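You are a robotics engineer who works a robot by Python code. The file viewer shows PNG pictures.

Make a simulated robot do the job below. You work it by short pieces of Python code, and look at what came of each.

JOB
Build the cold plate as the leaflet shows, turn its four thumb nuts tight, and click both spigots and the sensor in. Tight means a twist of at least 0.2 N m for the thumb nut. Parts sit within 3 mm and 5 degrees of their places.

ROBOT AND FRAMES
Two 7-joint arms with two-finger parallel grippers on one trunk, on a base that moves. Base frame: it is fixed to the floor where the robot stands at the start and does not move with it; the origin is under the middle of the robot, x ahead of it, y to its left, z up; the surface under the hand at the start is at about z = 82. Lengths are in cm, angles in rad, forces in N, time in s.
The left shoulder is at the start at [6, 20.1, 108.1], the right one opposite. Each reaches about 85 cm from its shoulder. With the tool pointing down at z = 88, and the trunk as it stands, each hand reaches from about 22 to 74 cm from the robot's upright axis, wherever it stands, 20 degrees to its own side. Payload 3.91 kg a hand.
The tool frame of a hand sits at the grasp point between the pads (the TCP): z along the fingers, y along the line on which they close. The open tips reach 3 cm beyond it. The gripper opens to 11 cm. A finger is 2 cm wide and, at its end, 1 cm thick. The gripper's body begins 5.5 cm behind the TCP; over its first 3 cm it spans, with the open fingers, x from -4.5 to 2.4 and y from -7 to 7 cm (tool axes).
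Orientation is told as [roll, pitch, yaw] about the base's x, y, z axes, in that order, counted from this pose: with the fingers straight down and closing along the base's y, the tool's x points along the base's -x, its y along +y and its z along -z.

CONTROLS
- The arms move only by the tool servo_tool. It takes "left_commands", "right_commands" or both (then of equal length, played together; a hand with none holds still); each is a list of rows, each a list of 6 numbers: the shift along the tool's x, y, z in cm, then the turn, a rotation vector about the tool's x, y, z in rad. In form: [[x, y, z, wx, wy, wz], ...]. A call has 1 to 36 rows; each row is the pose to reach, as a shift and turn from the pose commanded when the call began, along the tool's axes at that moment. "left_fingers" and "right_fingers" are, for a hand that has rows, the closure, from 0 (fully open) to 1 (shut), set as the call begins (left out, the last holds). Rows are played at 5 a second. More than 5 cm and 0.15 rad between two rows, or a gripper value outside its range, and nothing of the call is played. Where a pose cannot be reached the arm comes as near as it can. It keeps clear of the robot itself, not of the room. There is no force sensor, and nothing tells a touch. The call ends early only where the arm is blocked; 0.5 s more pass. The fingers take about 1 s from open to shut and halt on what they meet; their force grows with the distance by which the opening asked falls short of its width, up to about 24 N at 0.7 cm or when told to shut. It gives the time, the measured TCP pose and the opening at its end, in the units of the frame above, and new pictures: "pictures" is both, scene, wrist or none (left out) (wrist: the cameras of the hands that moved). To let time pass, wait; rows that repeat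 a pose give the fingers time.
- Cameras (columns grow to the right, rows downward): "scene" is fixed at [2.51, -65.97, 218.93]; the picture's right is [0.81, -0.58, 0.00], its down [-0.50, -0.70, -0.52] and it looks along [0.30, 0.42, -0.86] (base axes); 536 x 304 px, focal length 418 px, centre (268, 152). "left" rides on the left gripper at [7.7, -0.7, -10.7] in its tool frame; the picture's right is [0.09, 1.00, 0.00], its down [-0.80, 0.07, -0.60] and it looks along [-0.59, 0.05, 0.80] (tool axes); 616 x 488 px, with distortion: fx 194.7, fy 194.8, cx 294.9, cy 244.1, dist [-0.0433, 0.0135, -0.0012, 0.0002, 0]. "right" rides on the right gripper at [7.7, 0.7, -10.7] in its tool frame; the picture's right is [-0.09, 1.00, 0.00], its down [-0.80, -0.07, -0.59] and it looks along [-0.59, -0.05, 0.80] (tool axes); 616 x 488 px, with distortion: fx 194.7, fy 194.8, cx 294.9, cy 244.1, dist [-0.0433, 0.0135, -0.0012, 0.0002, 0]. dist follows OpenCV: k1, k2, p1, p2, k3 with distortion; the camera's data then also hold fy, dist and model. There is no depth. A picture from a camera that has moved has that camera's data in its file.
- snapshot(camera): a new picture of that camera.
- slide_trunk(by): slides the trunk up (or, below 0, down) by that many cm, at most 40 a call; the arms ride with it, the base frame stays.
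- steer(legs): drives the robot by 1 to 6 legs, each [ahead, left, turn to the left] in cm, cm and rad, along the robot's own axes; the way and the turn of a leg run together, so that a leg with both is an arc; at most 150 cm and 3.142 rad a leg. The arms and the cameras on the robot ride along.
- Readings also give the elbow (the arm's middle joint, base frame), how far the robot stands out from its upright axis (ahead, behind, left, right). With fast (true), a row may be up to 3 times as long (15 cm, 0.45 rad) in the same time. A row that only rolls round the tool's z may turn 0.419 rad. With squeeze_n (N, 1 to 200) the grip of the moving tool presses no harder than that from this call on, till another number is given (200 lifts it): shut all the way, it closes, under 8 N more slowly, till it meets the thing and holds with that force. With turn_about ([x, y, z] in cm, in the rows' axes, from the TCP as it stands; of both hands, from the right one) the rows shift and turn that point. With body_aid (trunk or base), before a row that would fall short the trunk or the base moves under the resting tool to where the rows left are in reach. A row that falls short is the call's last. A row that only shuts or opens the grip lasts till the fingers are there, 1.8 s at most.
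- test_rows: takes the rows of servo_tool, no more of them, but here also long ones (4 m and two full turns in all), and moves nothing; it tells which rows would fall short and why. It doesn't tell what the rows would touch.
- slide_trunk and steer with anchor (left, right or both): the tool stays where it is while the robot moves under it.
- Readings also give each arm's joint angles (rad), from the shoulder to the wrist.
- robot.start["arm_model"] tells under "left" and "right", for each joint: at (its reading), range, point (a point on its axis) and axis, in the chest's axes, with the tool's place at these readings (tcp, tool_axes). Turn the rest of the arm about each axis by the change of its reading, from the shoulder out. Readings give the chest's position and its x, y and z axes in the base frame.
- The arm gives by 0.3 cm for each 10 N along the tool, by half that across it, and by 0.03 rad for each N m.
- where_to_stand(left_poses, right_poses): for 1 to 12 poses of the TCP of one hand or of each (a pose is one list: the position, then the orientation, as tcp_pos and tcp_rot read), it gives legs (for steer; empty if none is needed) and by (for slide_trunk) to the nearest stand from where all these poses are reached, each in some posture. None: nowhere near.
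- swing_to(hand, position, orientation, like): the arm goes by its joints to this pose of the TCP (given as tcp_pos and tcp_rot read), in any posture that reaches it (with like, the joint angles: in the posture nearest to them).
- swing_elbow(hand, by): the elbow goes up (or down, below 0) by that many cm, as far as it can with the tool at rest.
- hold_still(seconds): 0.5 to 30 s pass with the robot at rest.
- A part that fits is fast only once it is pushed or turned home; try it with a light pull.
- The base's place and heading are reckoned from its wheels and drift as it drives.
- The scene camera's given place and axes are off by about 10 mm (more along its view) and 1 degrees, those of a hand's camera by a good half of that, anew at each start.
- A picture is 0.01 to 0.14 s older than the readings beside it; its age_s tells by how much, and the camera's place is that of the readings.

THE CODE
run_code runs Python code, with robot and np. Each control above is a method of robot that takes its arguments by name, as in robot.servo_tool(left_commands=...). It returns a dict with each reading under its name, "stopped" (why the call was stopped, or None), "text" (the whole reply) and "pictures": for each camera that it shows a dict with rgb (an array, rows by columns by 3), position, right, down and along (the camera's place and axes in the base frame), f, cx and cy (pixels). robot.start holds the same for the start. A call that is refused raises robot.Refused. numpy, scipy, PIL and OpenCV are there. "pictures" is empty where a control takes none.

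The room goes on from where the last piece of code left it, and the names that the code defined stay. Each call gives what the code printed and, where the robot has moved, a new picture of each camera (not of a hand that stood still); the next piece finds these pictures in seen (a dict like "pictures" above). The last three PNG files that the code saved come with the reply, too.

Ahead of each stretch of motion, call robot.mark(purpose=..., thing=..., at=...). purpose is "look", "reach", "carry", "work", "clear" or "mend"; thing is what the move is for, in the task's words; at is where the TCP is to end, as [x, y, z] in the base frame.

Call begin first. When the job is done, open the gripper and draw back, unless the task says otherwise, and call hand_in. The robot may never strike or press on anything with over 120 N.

Request:
begin()

```text
The code runs in /workdir/runs/start0.
clock: 0.0
left_tcp_pos: [39.05, 21.4, 116.48]
left_tcp_rot: [0.002, 0.003, -0.001]
left_finger_gap: 10.99
left_joint angles: [-0.26, 0.101, -0.002, 1.665, -0.34, 1.473, 0.307]
left_elbow: [9.36, 30.6, 140.15]
right_tcp_pos: [35.33, -13.23, 114.91]
right_tcp_rot: [-0.001, 0.002, 0.0]
right_finger_gap: 11.0
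right_joint angles: [-0.304, 0.112, 0.211, 1.794, -0.33, 1.424, 0.595]
right_elbow: [9.5, -30.6, 139.97]
trunk travel left (down, up): [-52.5, 6.5]
robot x, y, heading: [0.12, -0.29, -0.0]
stands out: [43.8, 28.7, 37.8, 37.9]
chest position: [0.07, 0.01, 108.05]
chest axes: [[1.0, 0.0, -0.0012], [0.0, 1.0, -0.0001], [0.0012, 0.0001, 1.0]]
at 0 s; pictures: scene, right, left
```

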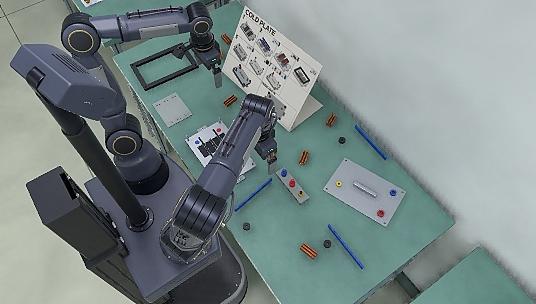

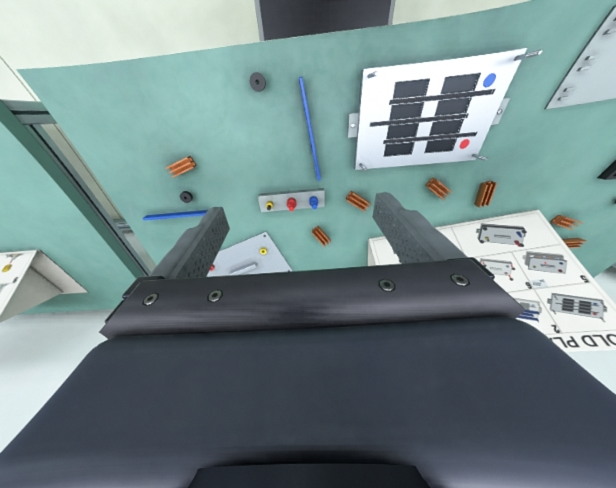

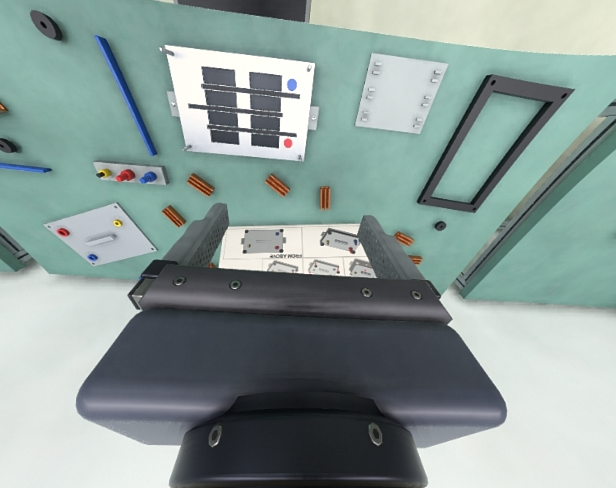

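```python
import cv2, pickle
from PIL import Image
print(robot.start.keys())
for k,v in robot.start['pictures'].items():
    print(k, {a:(b if a!='rgb' else b.shape) for a,b in v.items()})
print(robot.start['arm_model'])
def save(name, img, box=None, s=3):
    if box is not None:
        x0,y0,x1,y1=box
        img=img[y0:y1,x0:x1]
    im=cv2.resize(img,None,fx=s,fy=s,interpolation=cv2.INTER_CUBIC)
    Image.fromarray(im).save(name)
P0=robot.start['pictures']
save('scene.png',P0['scene']['rgb'],s=3)
save('leaf.png',P0['scene']['rgb'],(210,0,340,140),s=8)
save('right.png',P0['right']['rgb'][::-1,::-1].copy(),s=2.5)
```

```text
dict_keys(['stopped', 'text', 'clock', 'left_tcp_pos', 'left_tcp_rot', 'left_finger_gap', 'left_joint angles', 'left_elbow', 'right_tcp_pos', 'right_tcp_rot', 'right_finger_gap', 'right_joint angles', 'right_elbow', 'trunk travel left (down, up)', 'robot x, y, heading', 'stands out', 'chest position', 'chest axes', 'pictures', 'arm_model'])
scene {'position': array([  2.51, -65.97, 218.93]), 'right': array([ 0.8131, -0.5822,  0.    ]), 'down': array([-0.4989, -0.6967, -0.5155]), 'along': array([ 0.3001,  0.4191, -0.8569]), 'f': 417.6, 'cx': 268.0, 'cy': 152.0, 'age_s': 0.096, 'rgb': (304, 536, 3)}
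right {'position': array([ 27.54, -12.61, 125.75]), 'right': array([ 8.860e-02,  9.961e-01, -3.000e-04]), 'down': array([ 0.8017, -0.0713,  0.5934]), 'along': array([ 0.591 , -0.0528, -0.8049]), 'f': 194.7, 'cx': 294.9, 'cy': 244.1, 'fy': 194.8, 'dist': array([-0.0433,  0.0135, -0.0012,  0.0002,  0.    ]), 'model': 'radial', 'age_s': 0.035, 'rgb': (488, 616, 3)}
left {'position': array([ 31.35,  20.67, 127.1 ]), 'right': array([-8.830e-02,  9.961e-01, -5.000e-04]), 'down': array([0.8013, 0.0713, 0.594 ]), 'along': array([ 0.5917,  0.0521, -0.8045]), 'f': 194.7, 'cx': 294.9, 'cy': 244.1, 'fy': 194.8, 'dist': array([-0.0433,  0.0135, -0.0012,  0.0002,  0.    ]), 'model': 'radial', 'age_s': 0.019, 'rgb': (488, 616, 3)}
{'left': {'at': [-0.25953, 0.10175, -0.00192, 1.66452, -0.33947, 1.47341, 0.30735], 'range': [[-2.25147, 2.25147], [-1.46608, 2.05949], [-2.56563, 2.56563], [0.03491, 2.6529], [-2.86234, 2.86234], [-2.00713, 2.00713], [-3.00197, 3.00197]], 'point': [[5.89, 14.61, -15.09], [5.87, 20.13, 0.03], [6.85, 23.33, 9.6], [9.15, 30.82, 31.93], [18.62, 27.82, 30.97], [38.75, 21.42, 28.94], [38.76, 21.43, 21.94]], 'axis': [[-0.0011, 0.3428, 0.9394], [0.257, 0.908, -0.331], [-0.0971, -0.3165, -0.9436], [0.2551, 0.9085, -0.331], [-0.9487, 0.3013, 0.0958], [0.3027, 0.9531, 0.0006], [-0.0015, -0.0001, 1.0]], 'slides': [False, False, False, False, False, False, False], 'tcp': [38.78, 21.43, 8.44], 'tool_axes': [[-1.0, 0.0002, -0.0015], [0.0002, 1.0, 0.0001], [0.0015, 0.0001, -1.0]]}, 'right': {'at': [-0.30421, 0.11188, 0.21136, 1.7942, -0.32987, 1.42506, 0.59551], 'range': [[-2.25147, 2.25147], [-1.46608, 2.05949], [-2.56563, 2.56563], [0.03491, 2.6529], [-2.86234, 2.86234], [-2.00713, 2.00713], [-3.00197, 3.00197]], 'point': [[5.89, -14.63, -15.09], [5.87, -20.16, 0.03], [6.94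, -23.29, 9.61], [9.43, -30.62, 31.97], [17.61, -25.08, 30.53], [34.99, -13.31, 27.48], [35.0, -13.3, 20.48]], 'axis': [[0.0011, 0.343, -0.9393], [-0.2999, 0.8962, 0.3269], [0.1053, -0.3095, 0.9451], [-0.492, 0.8096, 0.32], [0.8194, 0.5549, -0.144], [-0.5608, 0.828, -0.0005], [0.0013, 0.0003, -1.0]], 'slides': [False, False, False, False, False, False, False], 'tcp': [35.02, -13.3, 6.98], 'tool_axes': [[-1.0, 0.0001, -0.0013], [0.0001, 1.0, 0.0003], [0.0013, 0.0003, -1.0]]}}
at 0 s; pictures: scene.png, leaf.png, right.png
```

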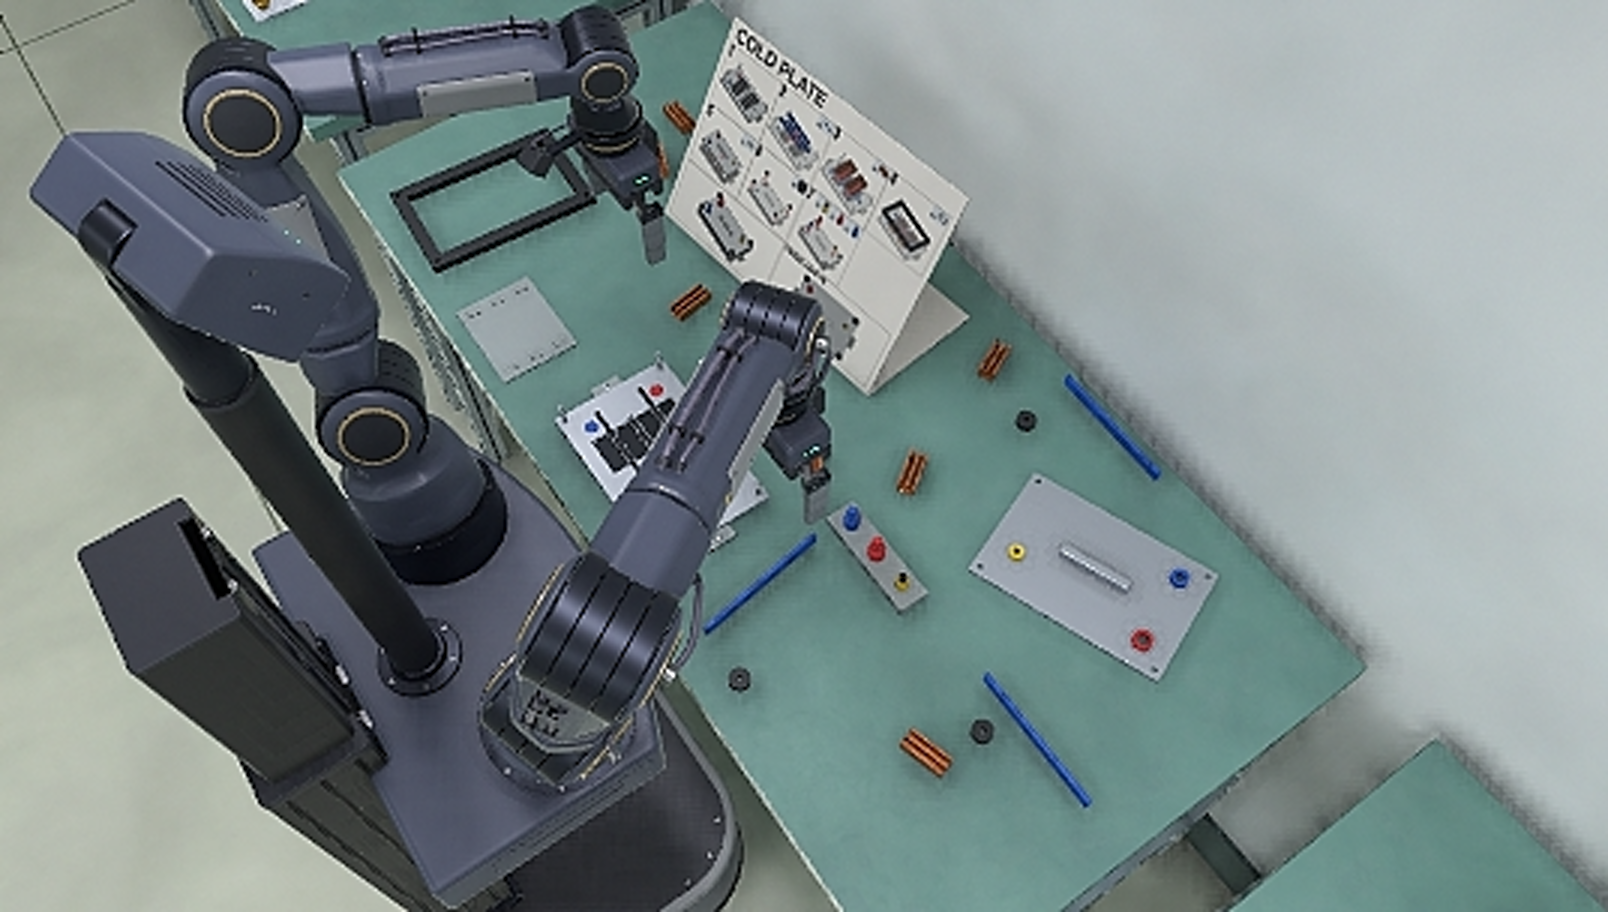

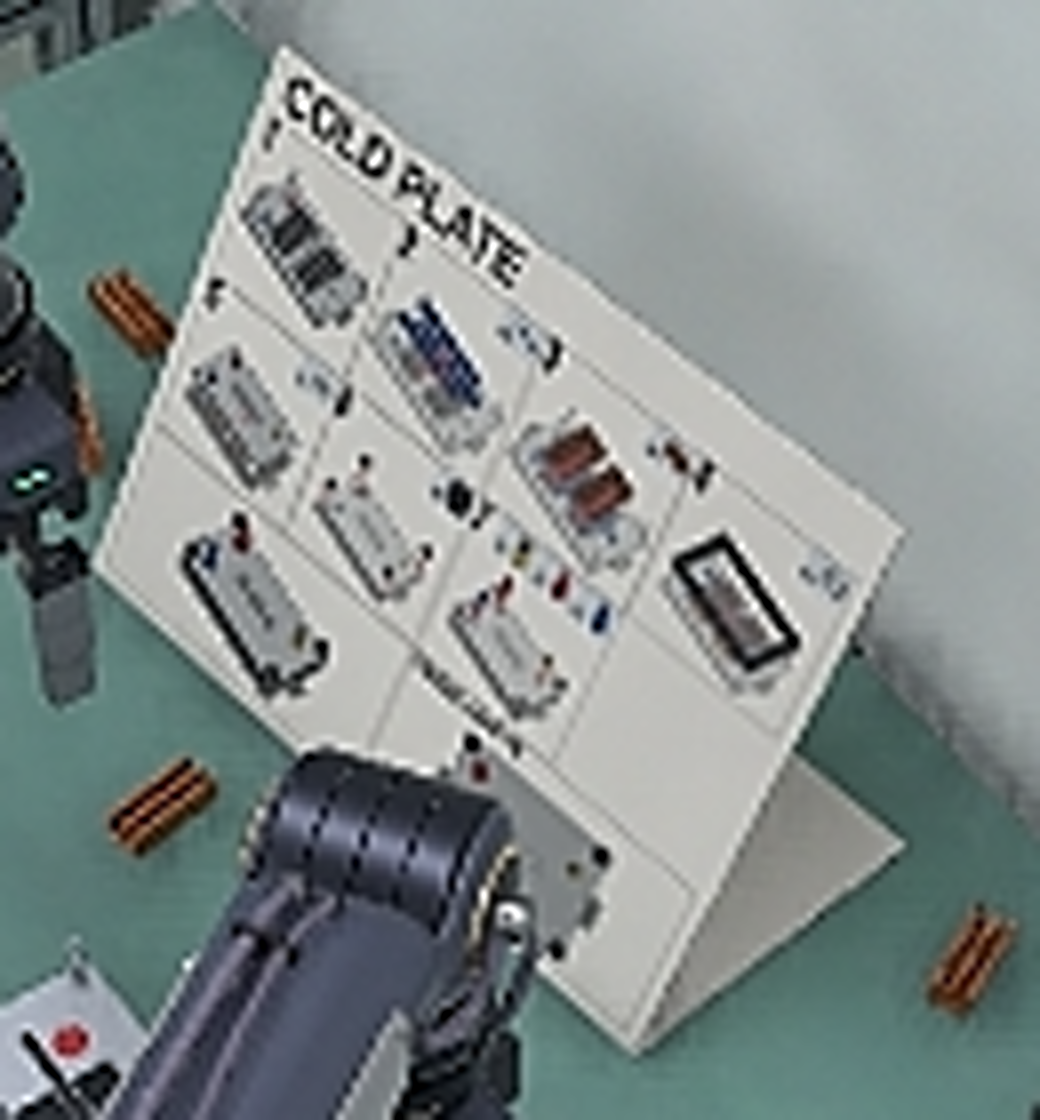

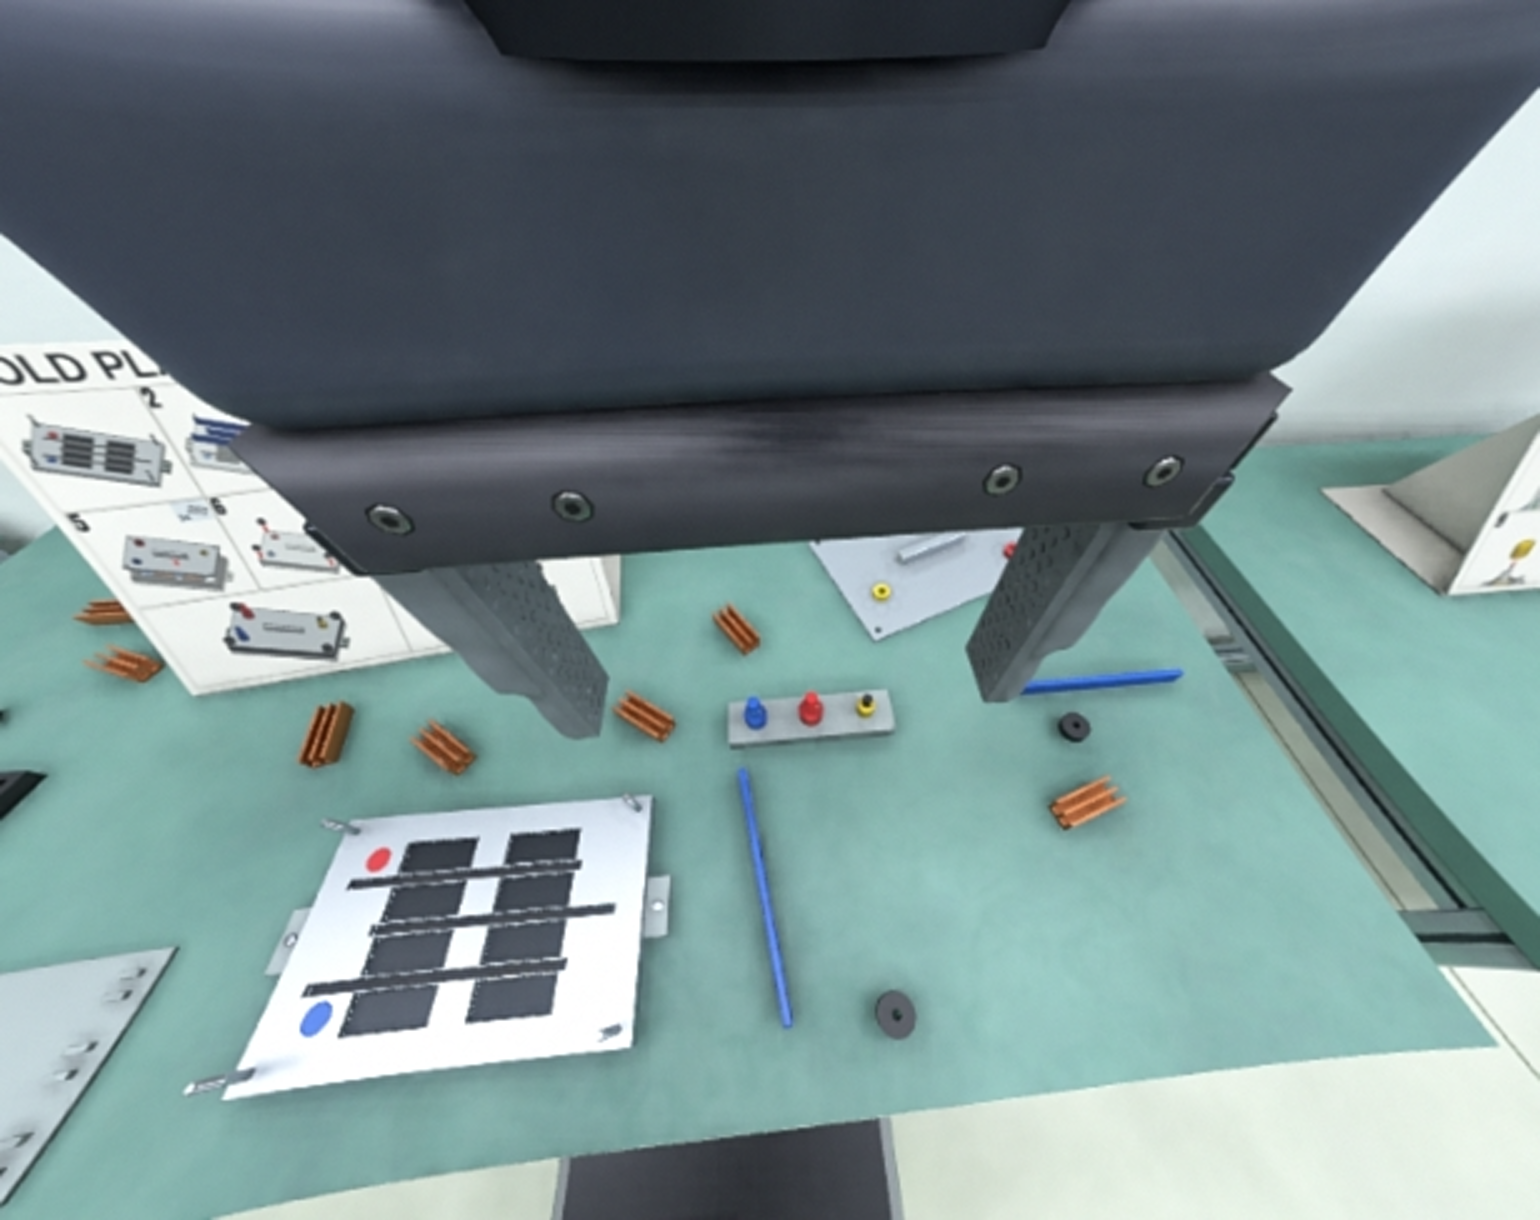

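```python
def snapN(cam,n=4):
    ims=[];d=None
    for i in range(n):
        r=robot.snapshot(camera=cam)
        d=r['pictures'][cam]
        ims.append(d['rgb'].astype(np.float32))
    d=dict(d); d['rgb']=np.clip(np.mean(ims,0),0,255).astype(np.uint8); d['std']=np.std(ims,0).mean()
    return d
S0=snapN('scene',8); L0=snapN('left',6); R0=snapN('right',6)
print(S0['std'],L0['std'],R0['std'])
save('left.png',L0['rgb'][::-1,::-1].copy(),(0,150,616,488),s=3)
save('right.png',R0['rgb'][::-1,::-1].copy(),(0,120,260,300),s=6)
save('leaf.png',S0['rgb'],(210,0,340,140),s=8)
```

```text
0.6888658 4.7196746 4.143967
at 0 s; pictures: left.png, right.png, leaf.png
```

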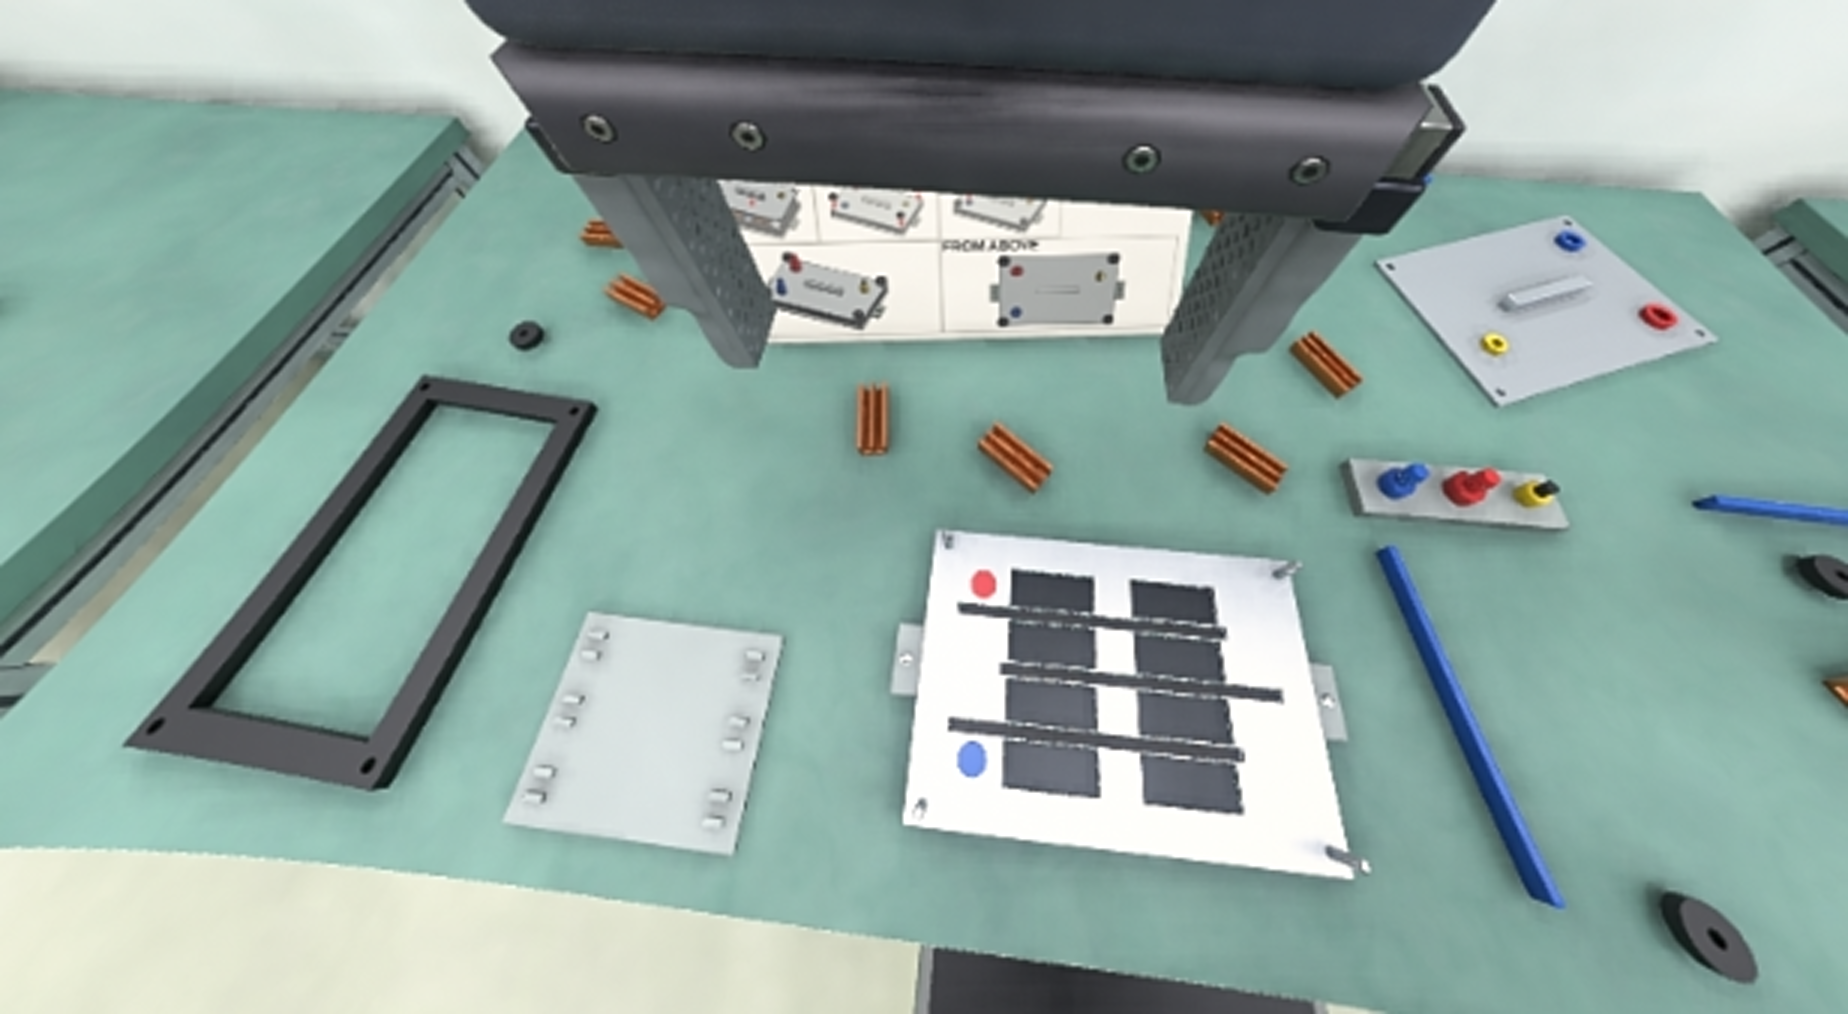

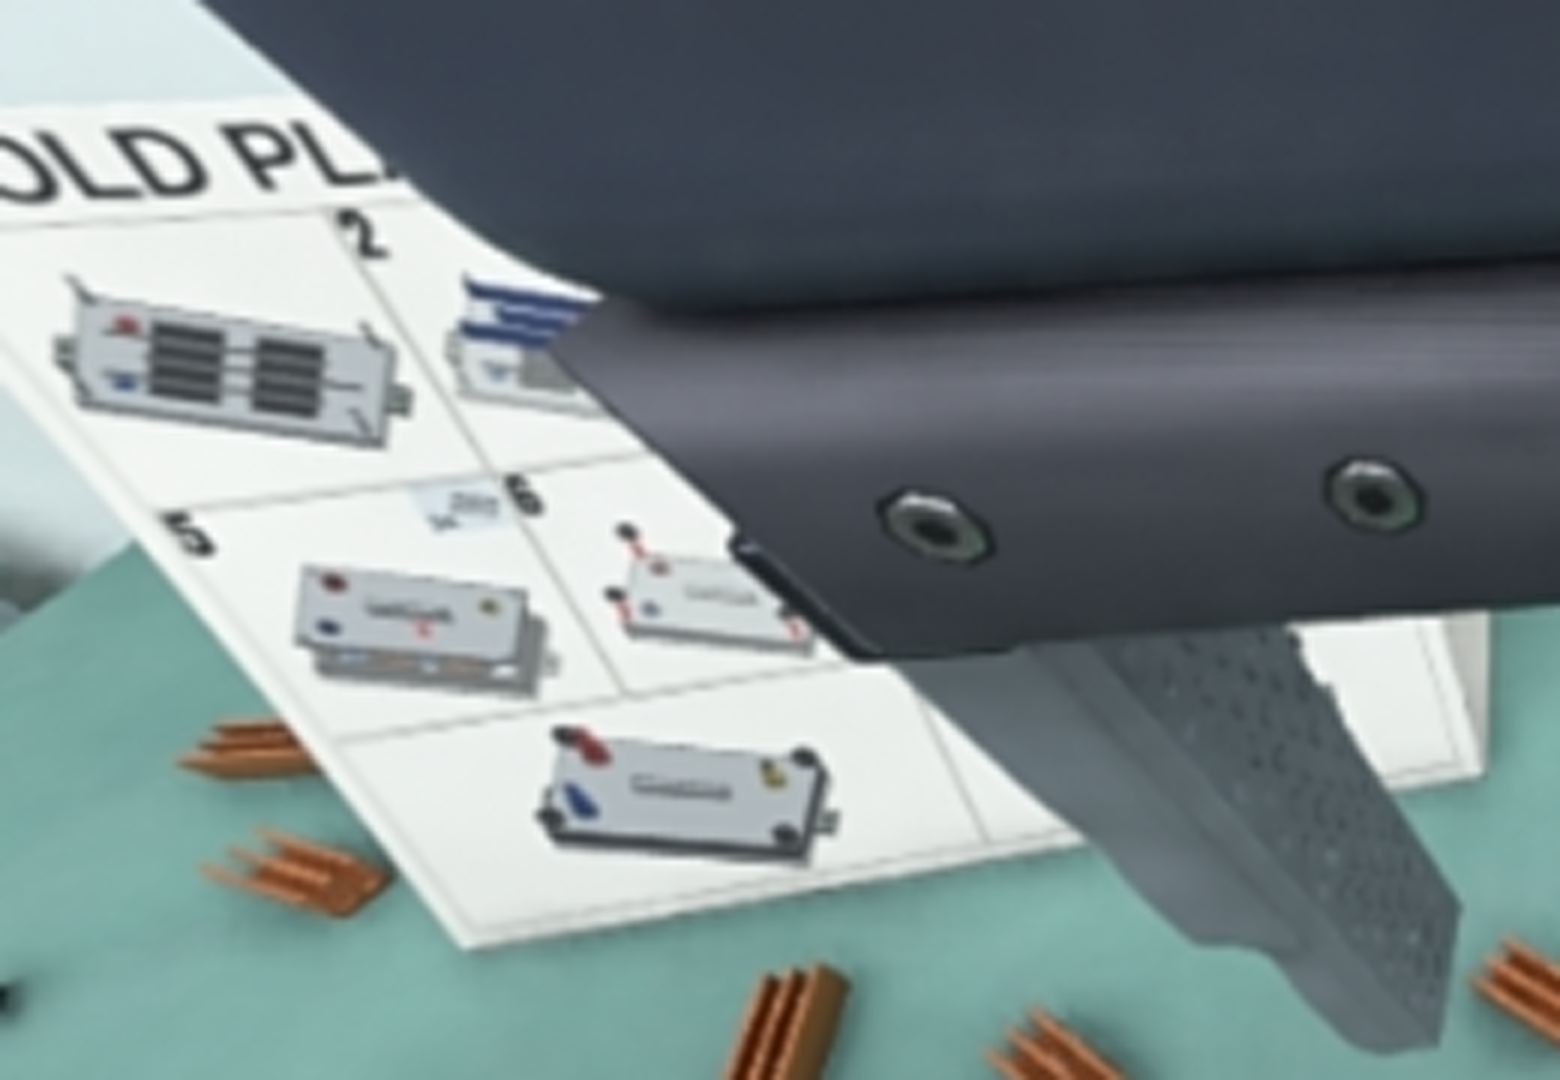

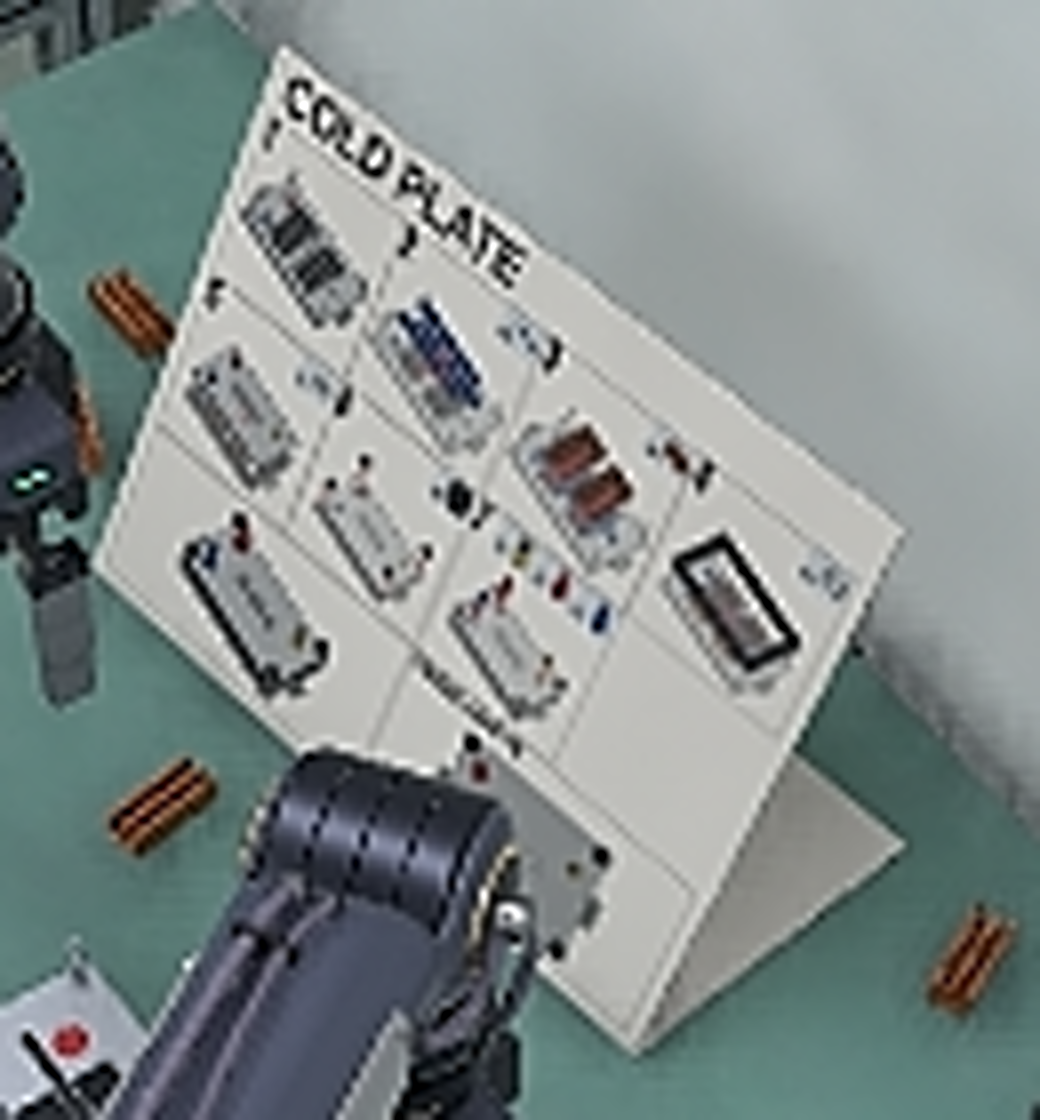

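```python
from scipy.spatial.transform import Rotation as Rot
def camR(c): return np.stack([c['right'],c['down'],c['along']],1)  # columns
def proj(c,P):
    P=np.asarray(P,float); q=(P-c['position'])@camR(c)
    x=q[...,0]/q[...,2]; y=q[...,1]/q[...,2]
    if 'dist' in c:
        k1,k2,p1,p2,k3=c['dist']; r2=x*x+y*y; rad=1+k1*r2+k2*r2*r2+k3*r2**3
        x,y=x*rad+2*p1*x*y+p2*(r2+2*x*x), y*rad+p1*(r2+2*y*y)+2*p2*x*y
    u=c['f']*x+c['cx']; v=c.get('fy',c['f'])*y+c['cy']
    u=np.where(q[...,2]>0,u,-1e4)
    return np.stack([u,v],-1)
def ray(c,uv):
    uv=np.asarray(uv,float)
    xd=(uv[...,0]-c['cx'])/c['f']; yd=(uv[...,1]-c['cy'])/c.get('fy',c['f'])
    x,y=xd.copy(),yd.copy()
    if 'dist' in c:
        k1,k2,p1,p2,k3=c['dist']
        for i in range(30):
            r2=x*x+y*y; rad=1+k1*r2+k2*r2*r2+k3*r2**3
            x,y=(xd-(2*p1*x*y+p2*(r2+2*x*x)))/rad,(yd-(p1*(r2+2*y*y)+2*p2*x*y))/rad
    d=np.stack([x,y,np.ones_like(x)],-1)@camR(c).T
    return d/np.linalg.norm(d,axis=-1,keepdims=True)
def hit(c,uv,z):
    d=ray(c,uv); t=(z-c['position'][2])/d[...,2]
    return c['position']+d*t[...,None]
def tri(obs):
    A=np.zeros((3,3));b=np.zeros(3)
    for c,uv in obs:
        d=ray(c,uv); M=np.eye(3)-np.outer(d,d); A+=M; b+=M@c['position']
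    p=np.linalg.solve(A,b)
    return p,[np.round(proj(c,p)-np.array(uv),1) for c,uv in obs]
def ortho(c,xr,yr,z,ppc=10,grid=5,name=None,interp=cv2.INTER_CUBIC):
    # picture: up = +x, left = +y
    xs=np.arange(xr[1],xr[0],-1/ppc); ys=np.arange(yr[1],yr[0],-1/ppc)
    X,Y=np.meshgrid(xs,ys,indexing='ij')
    uv=proj(c,np.stack([X,Y,np.full_like(X,z)],-1)).astype(np.float32)
    im=cv2.remap(c['rgb'],uv[...,0],uv[...,1],interp)
    if grid:
        im=im.copy(); ov=im.copy()
        for x in np.arange(np.ceil(xr[0]/grid)*grid,xr[1],grid):
            r=int(round((xr[1]-x)*ppc)); cv2.line(ov,(0,r),(im.shape[1],r),(255,255,0),1)
        for y in np.arange(np.ceil(yr[0]/grid)*grid,yr[1],grid):
            r=int(round((yr[1]-y)*ppc)); cv2.line(ov,(r,0),(r,im.shape[0]),(255,255,0),1)
        im=cv2.addWeighted(im,0.7,ov,0.3,0)
        for x in np.arange(np.ceil(xr[0]/grid)*grid,xr[1],grid):
            r=int(round((xr[1]-x)*ppc)); cv2.putText(im,'%g'%x,(2,r-2),0,0.45,(255,0,255),1)
        for y in np.arange(np.ceil(yr[0]/grid)*grid,yr[1],grid):
            r=int(round((yr[1]-y)*ppc)); cv2.putText(im,'%g'%y,(r+2,12),0,0.45,(255,0,255),1)
    if name: Image.fromarray(im).save(name)
    return im
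ortho(S0,(15,90),(-65,75),82,12,5,'a.png');ortho(L0,(15,90),(-65,75),82,12,5,'b.png');ortho(R0,(15,90),(-65,75),82,12,5,'c.png');
```

```text
at 0 s; pictures: a.png, b.png, c.png
```

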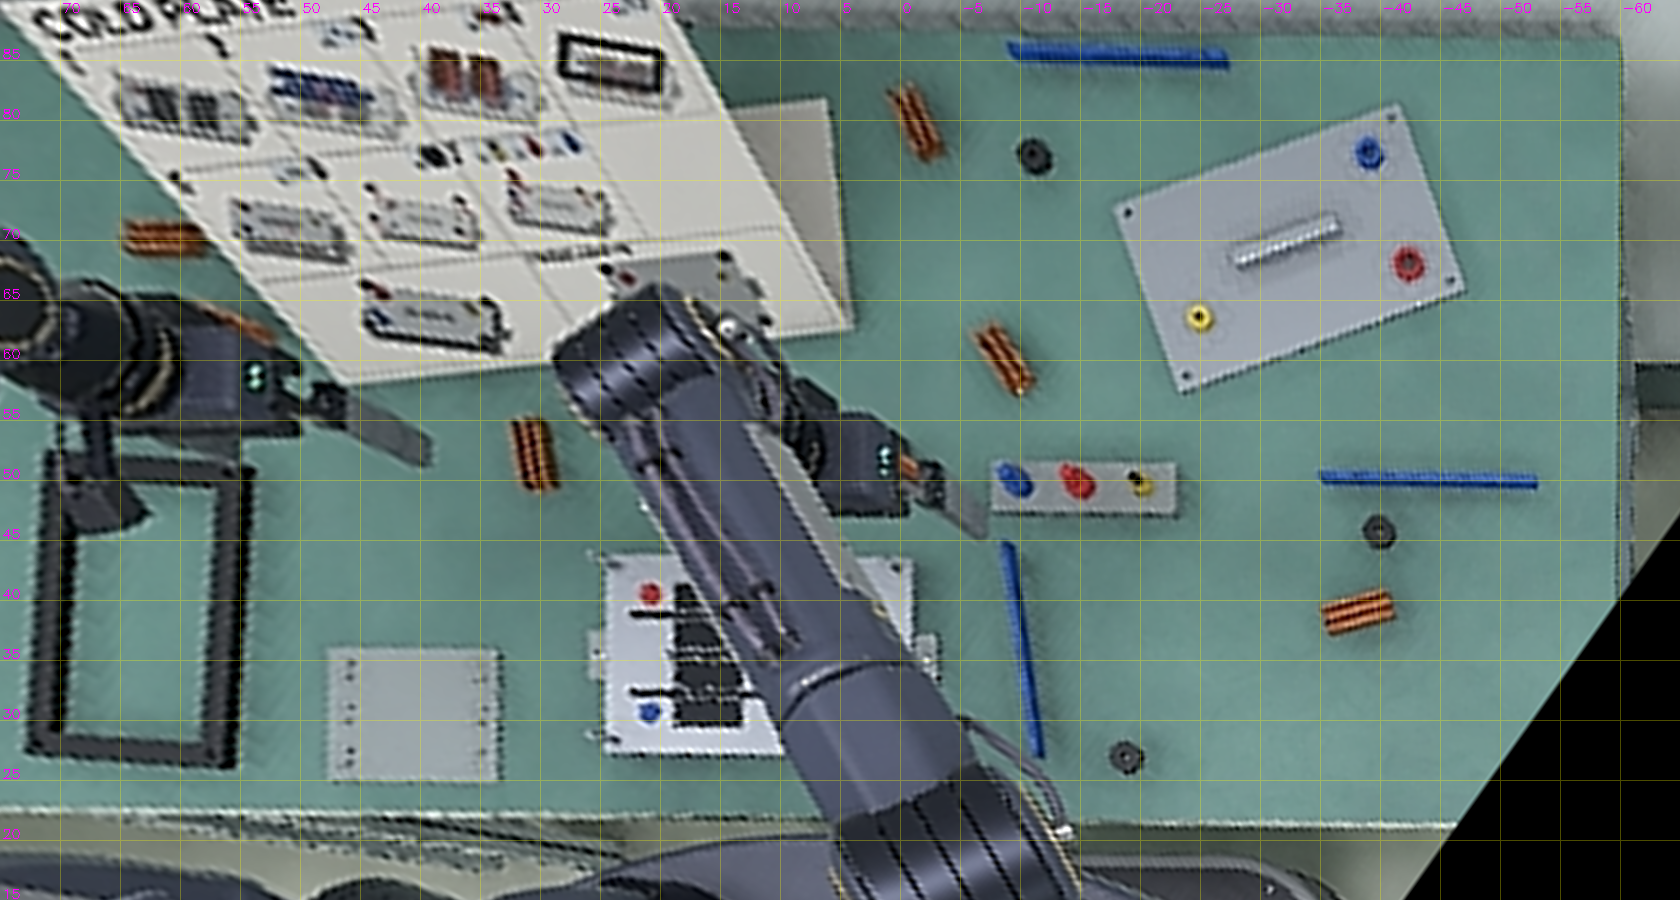

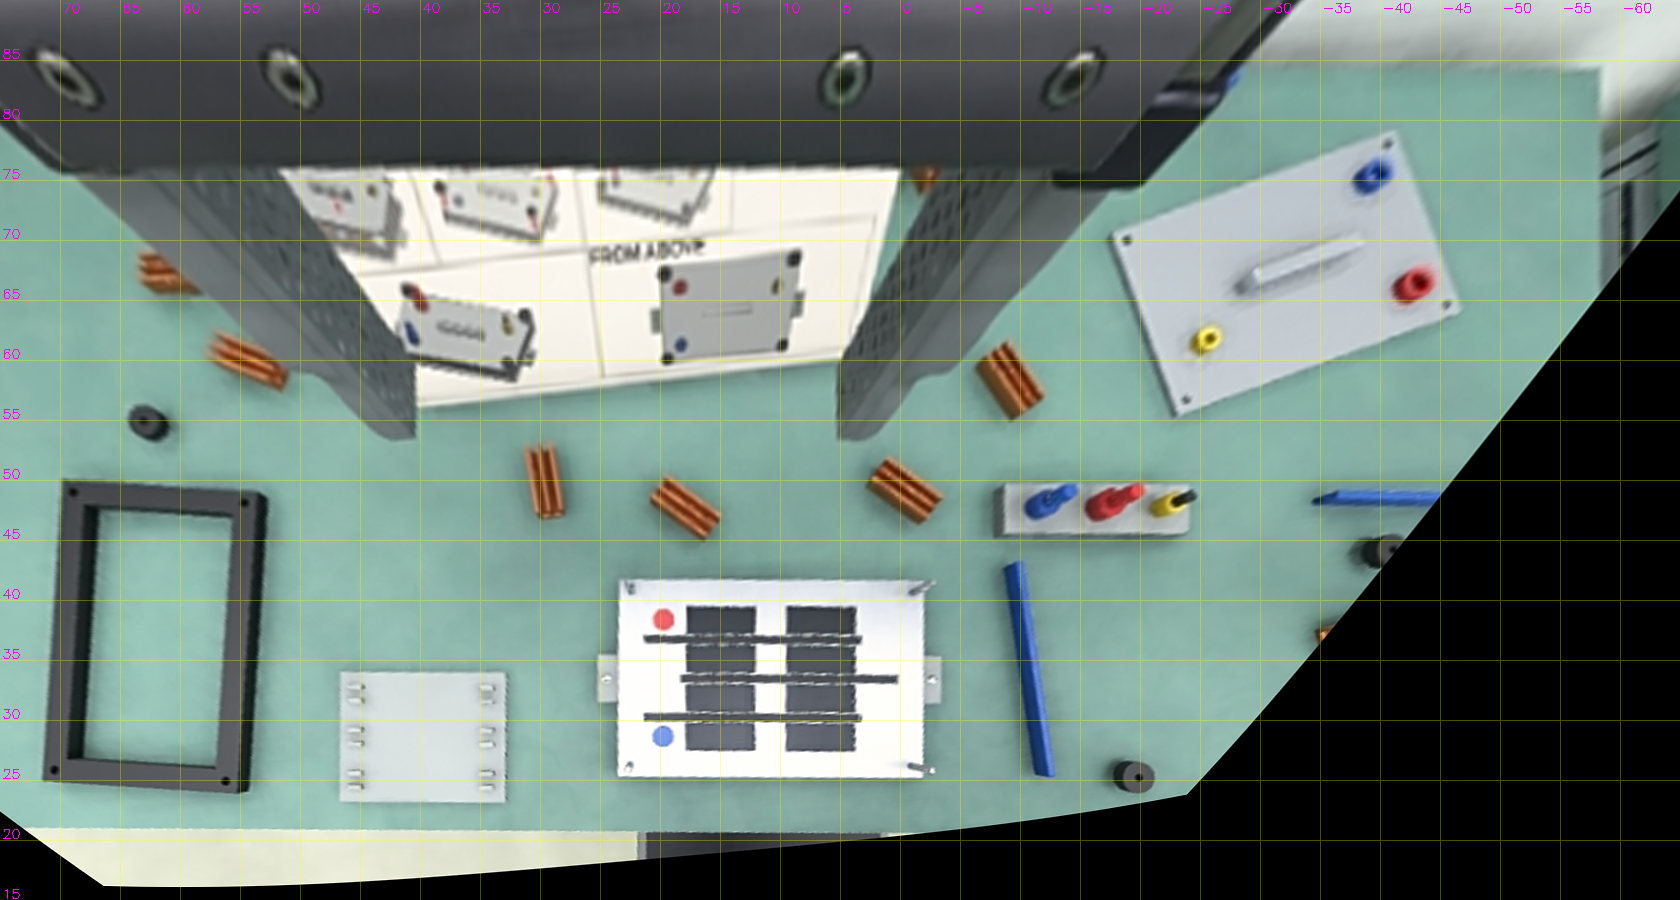

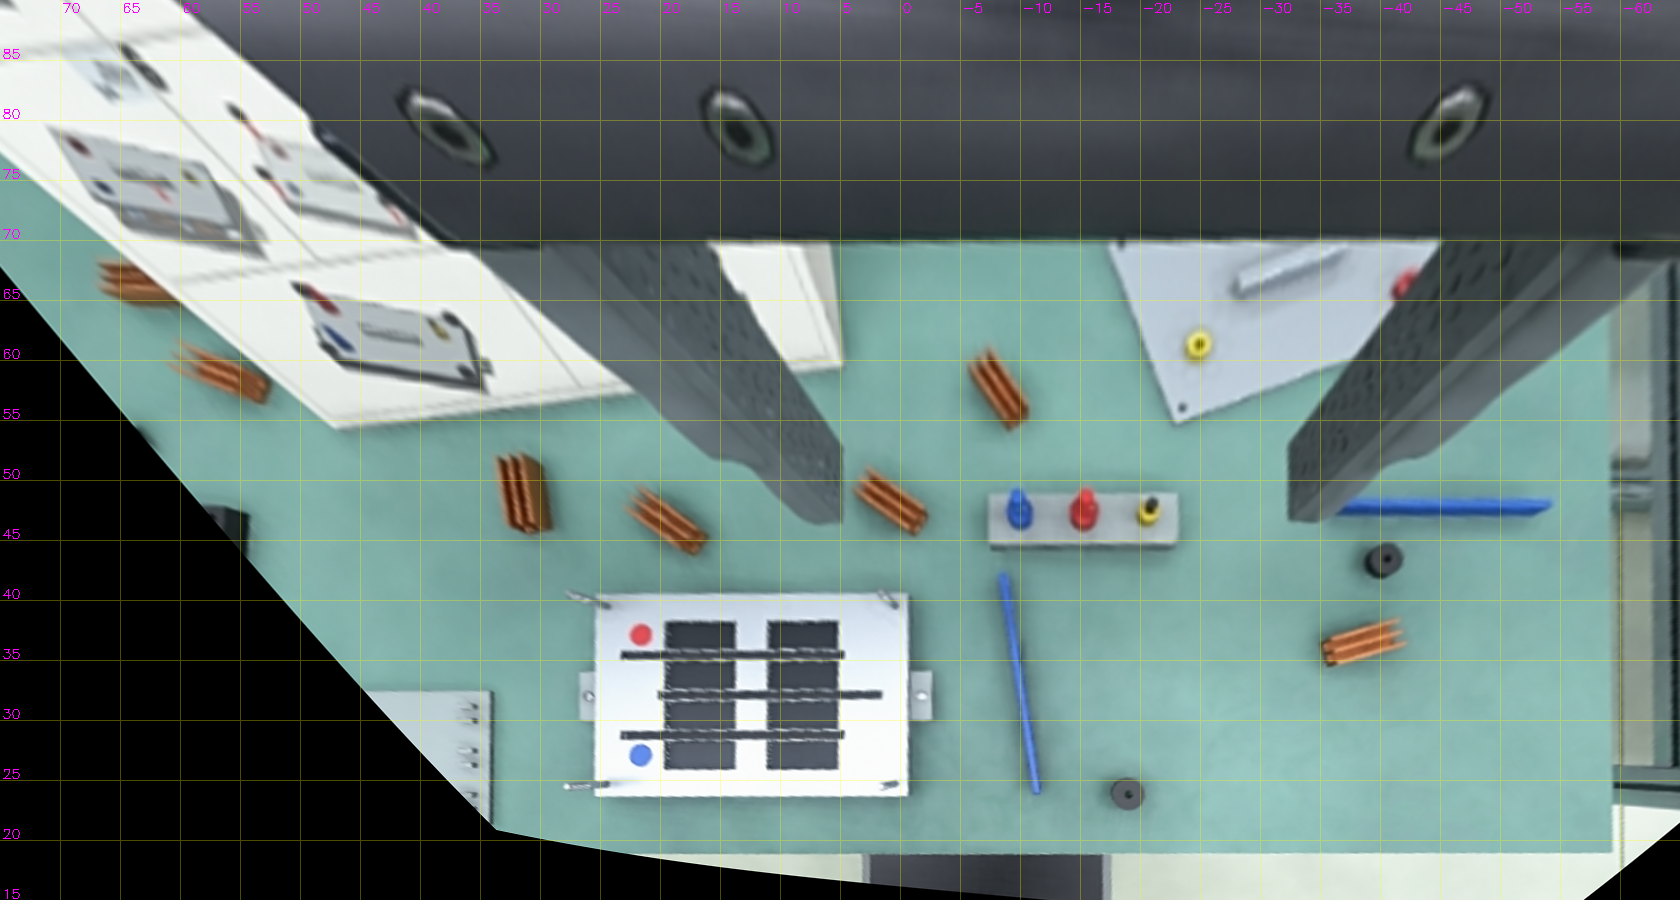

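```python
R00=np.diag([-1.,1,-1])
def Rof(rpy): return Rot.from_euler('xyz',rpy).as_matrix()@R00
def rpyof(R): return Rot.from_matrix(R@R00).as_euler('xyz')
def Ryaw(deg,pitch=0,roll=0): return Rof(np.radians([roll,pitch,deg]))
# leaflet corners
bl=hit(L0,[616-1-767/3,488-1-(150+341/3)],82); print(bl)
BL=hit(S0,[210+92/8,572/8],82); BR=hit(S0,[210+637/8,1055/8],82); print(BL,BR)
u=(BR-BL)/np.linalg.norm(BR-BL)
for uv,B in (([210+280/8,45/8],BL),([210+905/8,530/8],BR)):
    d=ray(S0,uv); t=((B-S0['position'])@u)/(d@u); print(S0['position']+t*d)
ST={'last':robot.start}
def meas(h,r=None):
    r=r or ST['last']; return np.array(r[h+'_tcp_pos'],float),Rof(r[h+'_tcp_rot'])
CMD={h:meas(h) for h in('left','right')}
def rows_from(base,poses):
    p0,R0_=base
    return [list(map(float,np.r_[R0_.T@(p-p0),Rot.from_matrix(R0_.T@R).as_rotvec()])) for p,R in poses]
t=robot.test_rows(left_commands=rows_from(CMD['left'],[(np.array([52,27,111.]),Ryaw(5,-50))]))
print(t['text'])
for p,y in (([83,-18,85.3],88),([78,-2,85.3],110),([75,-11,85.3],0),([67,60,85.3],0),([67,-32,87],20),([33,15,86],90),([25,0,88],0)):
    h='left' if p[1]>40 else 'right'
    print(p,robot.test_rows(**{h+'_commands':rows_from(CMD[h],[(np.array(p,float),Ryaw(y))])})['text'])
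```

```text
[56.10954289 40.18364593 82.        ]
[57.77397266 45.78061805 82.        ] [62.78281682  3.56440516 82.        ]
[ 72.74307932  47.55666373 108.53136905]
[ 77.38488721   5.29690293 108.6394952 ]
every row is in reach
[83, -18, 85.3] right hand would fall short: row 1 (row 1: joint 4 at its end (1 is at the shoulder); short by 14.2 cm and 0.384 rad; no clear posture reaches the last pose from here; it does with the base 20.0 cm ahead and 0.0 to the left; with body_aid the robot looks for a place from which the rows are in reach)
[78, -2, 85.3] right hand would fall short: row 1 (row 1: joint 4 at its end (1 is at the shoulder); short by 11.1 cm and 0.401 rad; no clear posture reaches the last pose from here; it does with the base 20.0 cm ahead and 0.0 to the left; with body_aid the robot looks for a place from which the rows are in reach)
[75, -11, 85.3] right hand would fall short: row 1 (row 1: joint 4 at its end (1 is at the shoulder); short by 5.5 cm and 0.0 rad; no clear posture reaches the last pose from here; it does with the base 10.0 cm ahead and 0.0 to the left; it does with the tool turned by [0.0, -0.524, 0.0] rad about the base axes; with body_aid the robot looks for a place from which the rows are in reach)
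[67, 60, 85.3] left hand would fall short: row 1 (row 1: joint 4 at its end (1 is at the shoulder); short by 10.0 cm and 0.0 rad; no clear posture reaches the last pose from here; it does with the base 20.0 cm ahead and 0.0 to the left; with body_aid the robot looks for a place from which the rows are in reach)
[67, -32, 87] every row is in reach
[33, 15, 86] every row is in reach
[25, 0, 88] every row is in reach
at 0 s; pictures: scene
```

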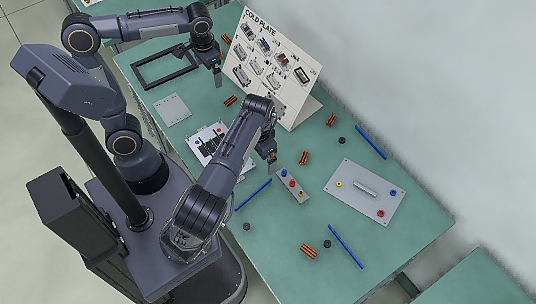

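```python
for poses in ([[83,-18,85.3,0,0,1.55]],[[78,-2,85.3,0,0,1.9]],[[83,-18,85.3,0,0,1.55],[33,11,86,0,0,1.57]]):
    print(robot.where_to_stand(right_poses=poses)['text'])
print(robot.where_to_stand(left_poses=[[67,60,85.3,0,0,0]])['text'])
img=cv2.resize(S0['rgb'][100:304,0:280],None,fx=6,fy=6,interpolation=cv2.INTER_CUBIC)
img=np.clip((img/255.)**0.65*255,0,255).astype(np.uint8)
for p in ([6,14.6,93],[6,-14.6,93],[0,0,108],[20,-40,82],[20,40,82],[0,0,90],[15,0,90],[15,-15,86]):
    uv=(proj(S0,p)-[0,100]+.5)*6
    cv2.circle(img,tuple(int(a) for a in uv),5,(255,0,0),-1); cv2.putText(img,str(p),tuple(int(a) for a in uv),0,0.5,(255,255,0),1)
Image.fromarray(img).save('a.png')
```

```text
legs: [[15.0, -7.5, 0.0], [0.0, 0.0, 1.047]]
by: -20.0
legs: [[15.0, 7.5, 0.0], [0.0, 0.0, 0.524]]
by: -20.0
legs: [[15.0, -7.5, 0.0], [0.0, 0.0, 1.047]]
by: -20.0
legs: [[15.0, 22.5, 0.0]]
by: -20.0
at 0 s; pictures: scene, a.png
```

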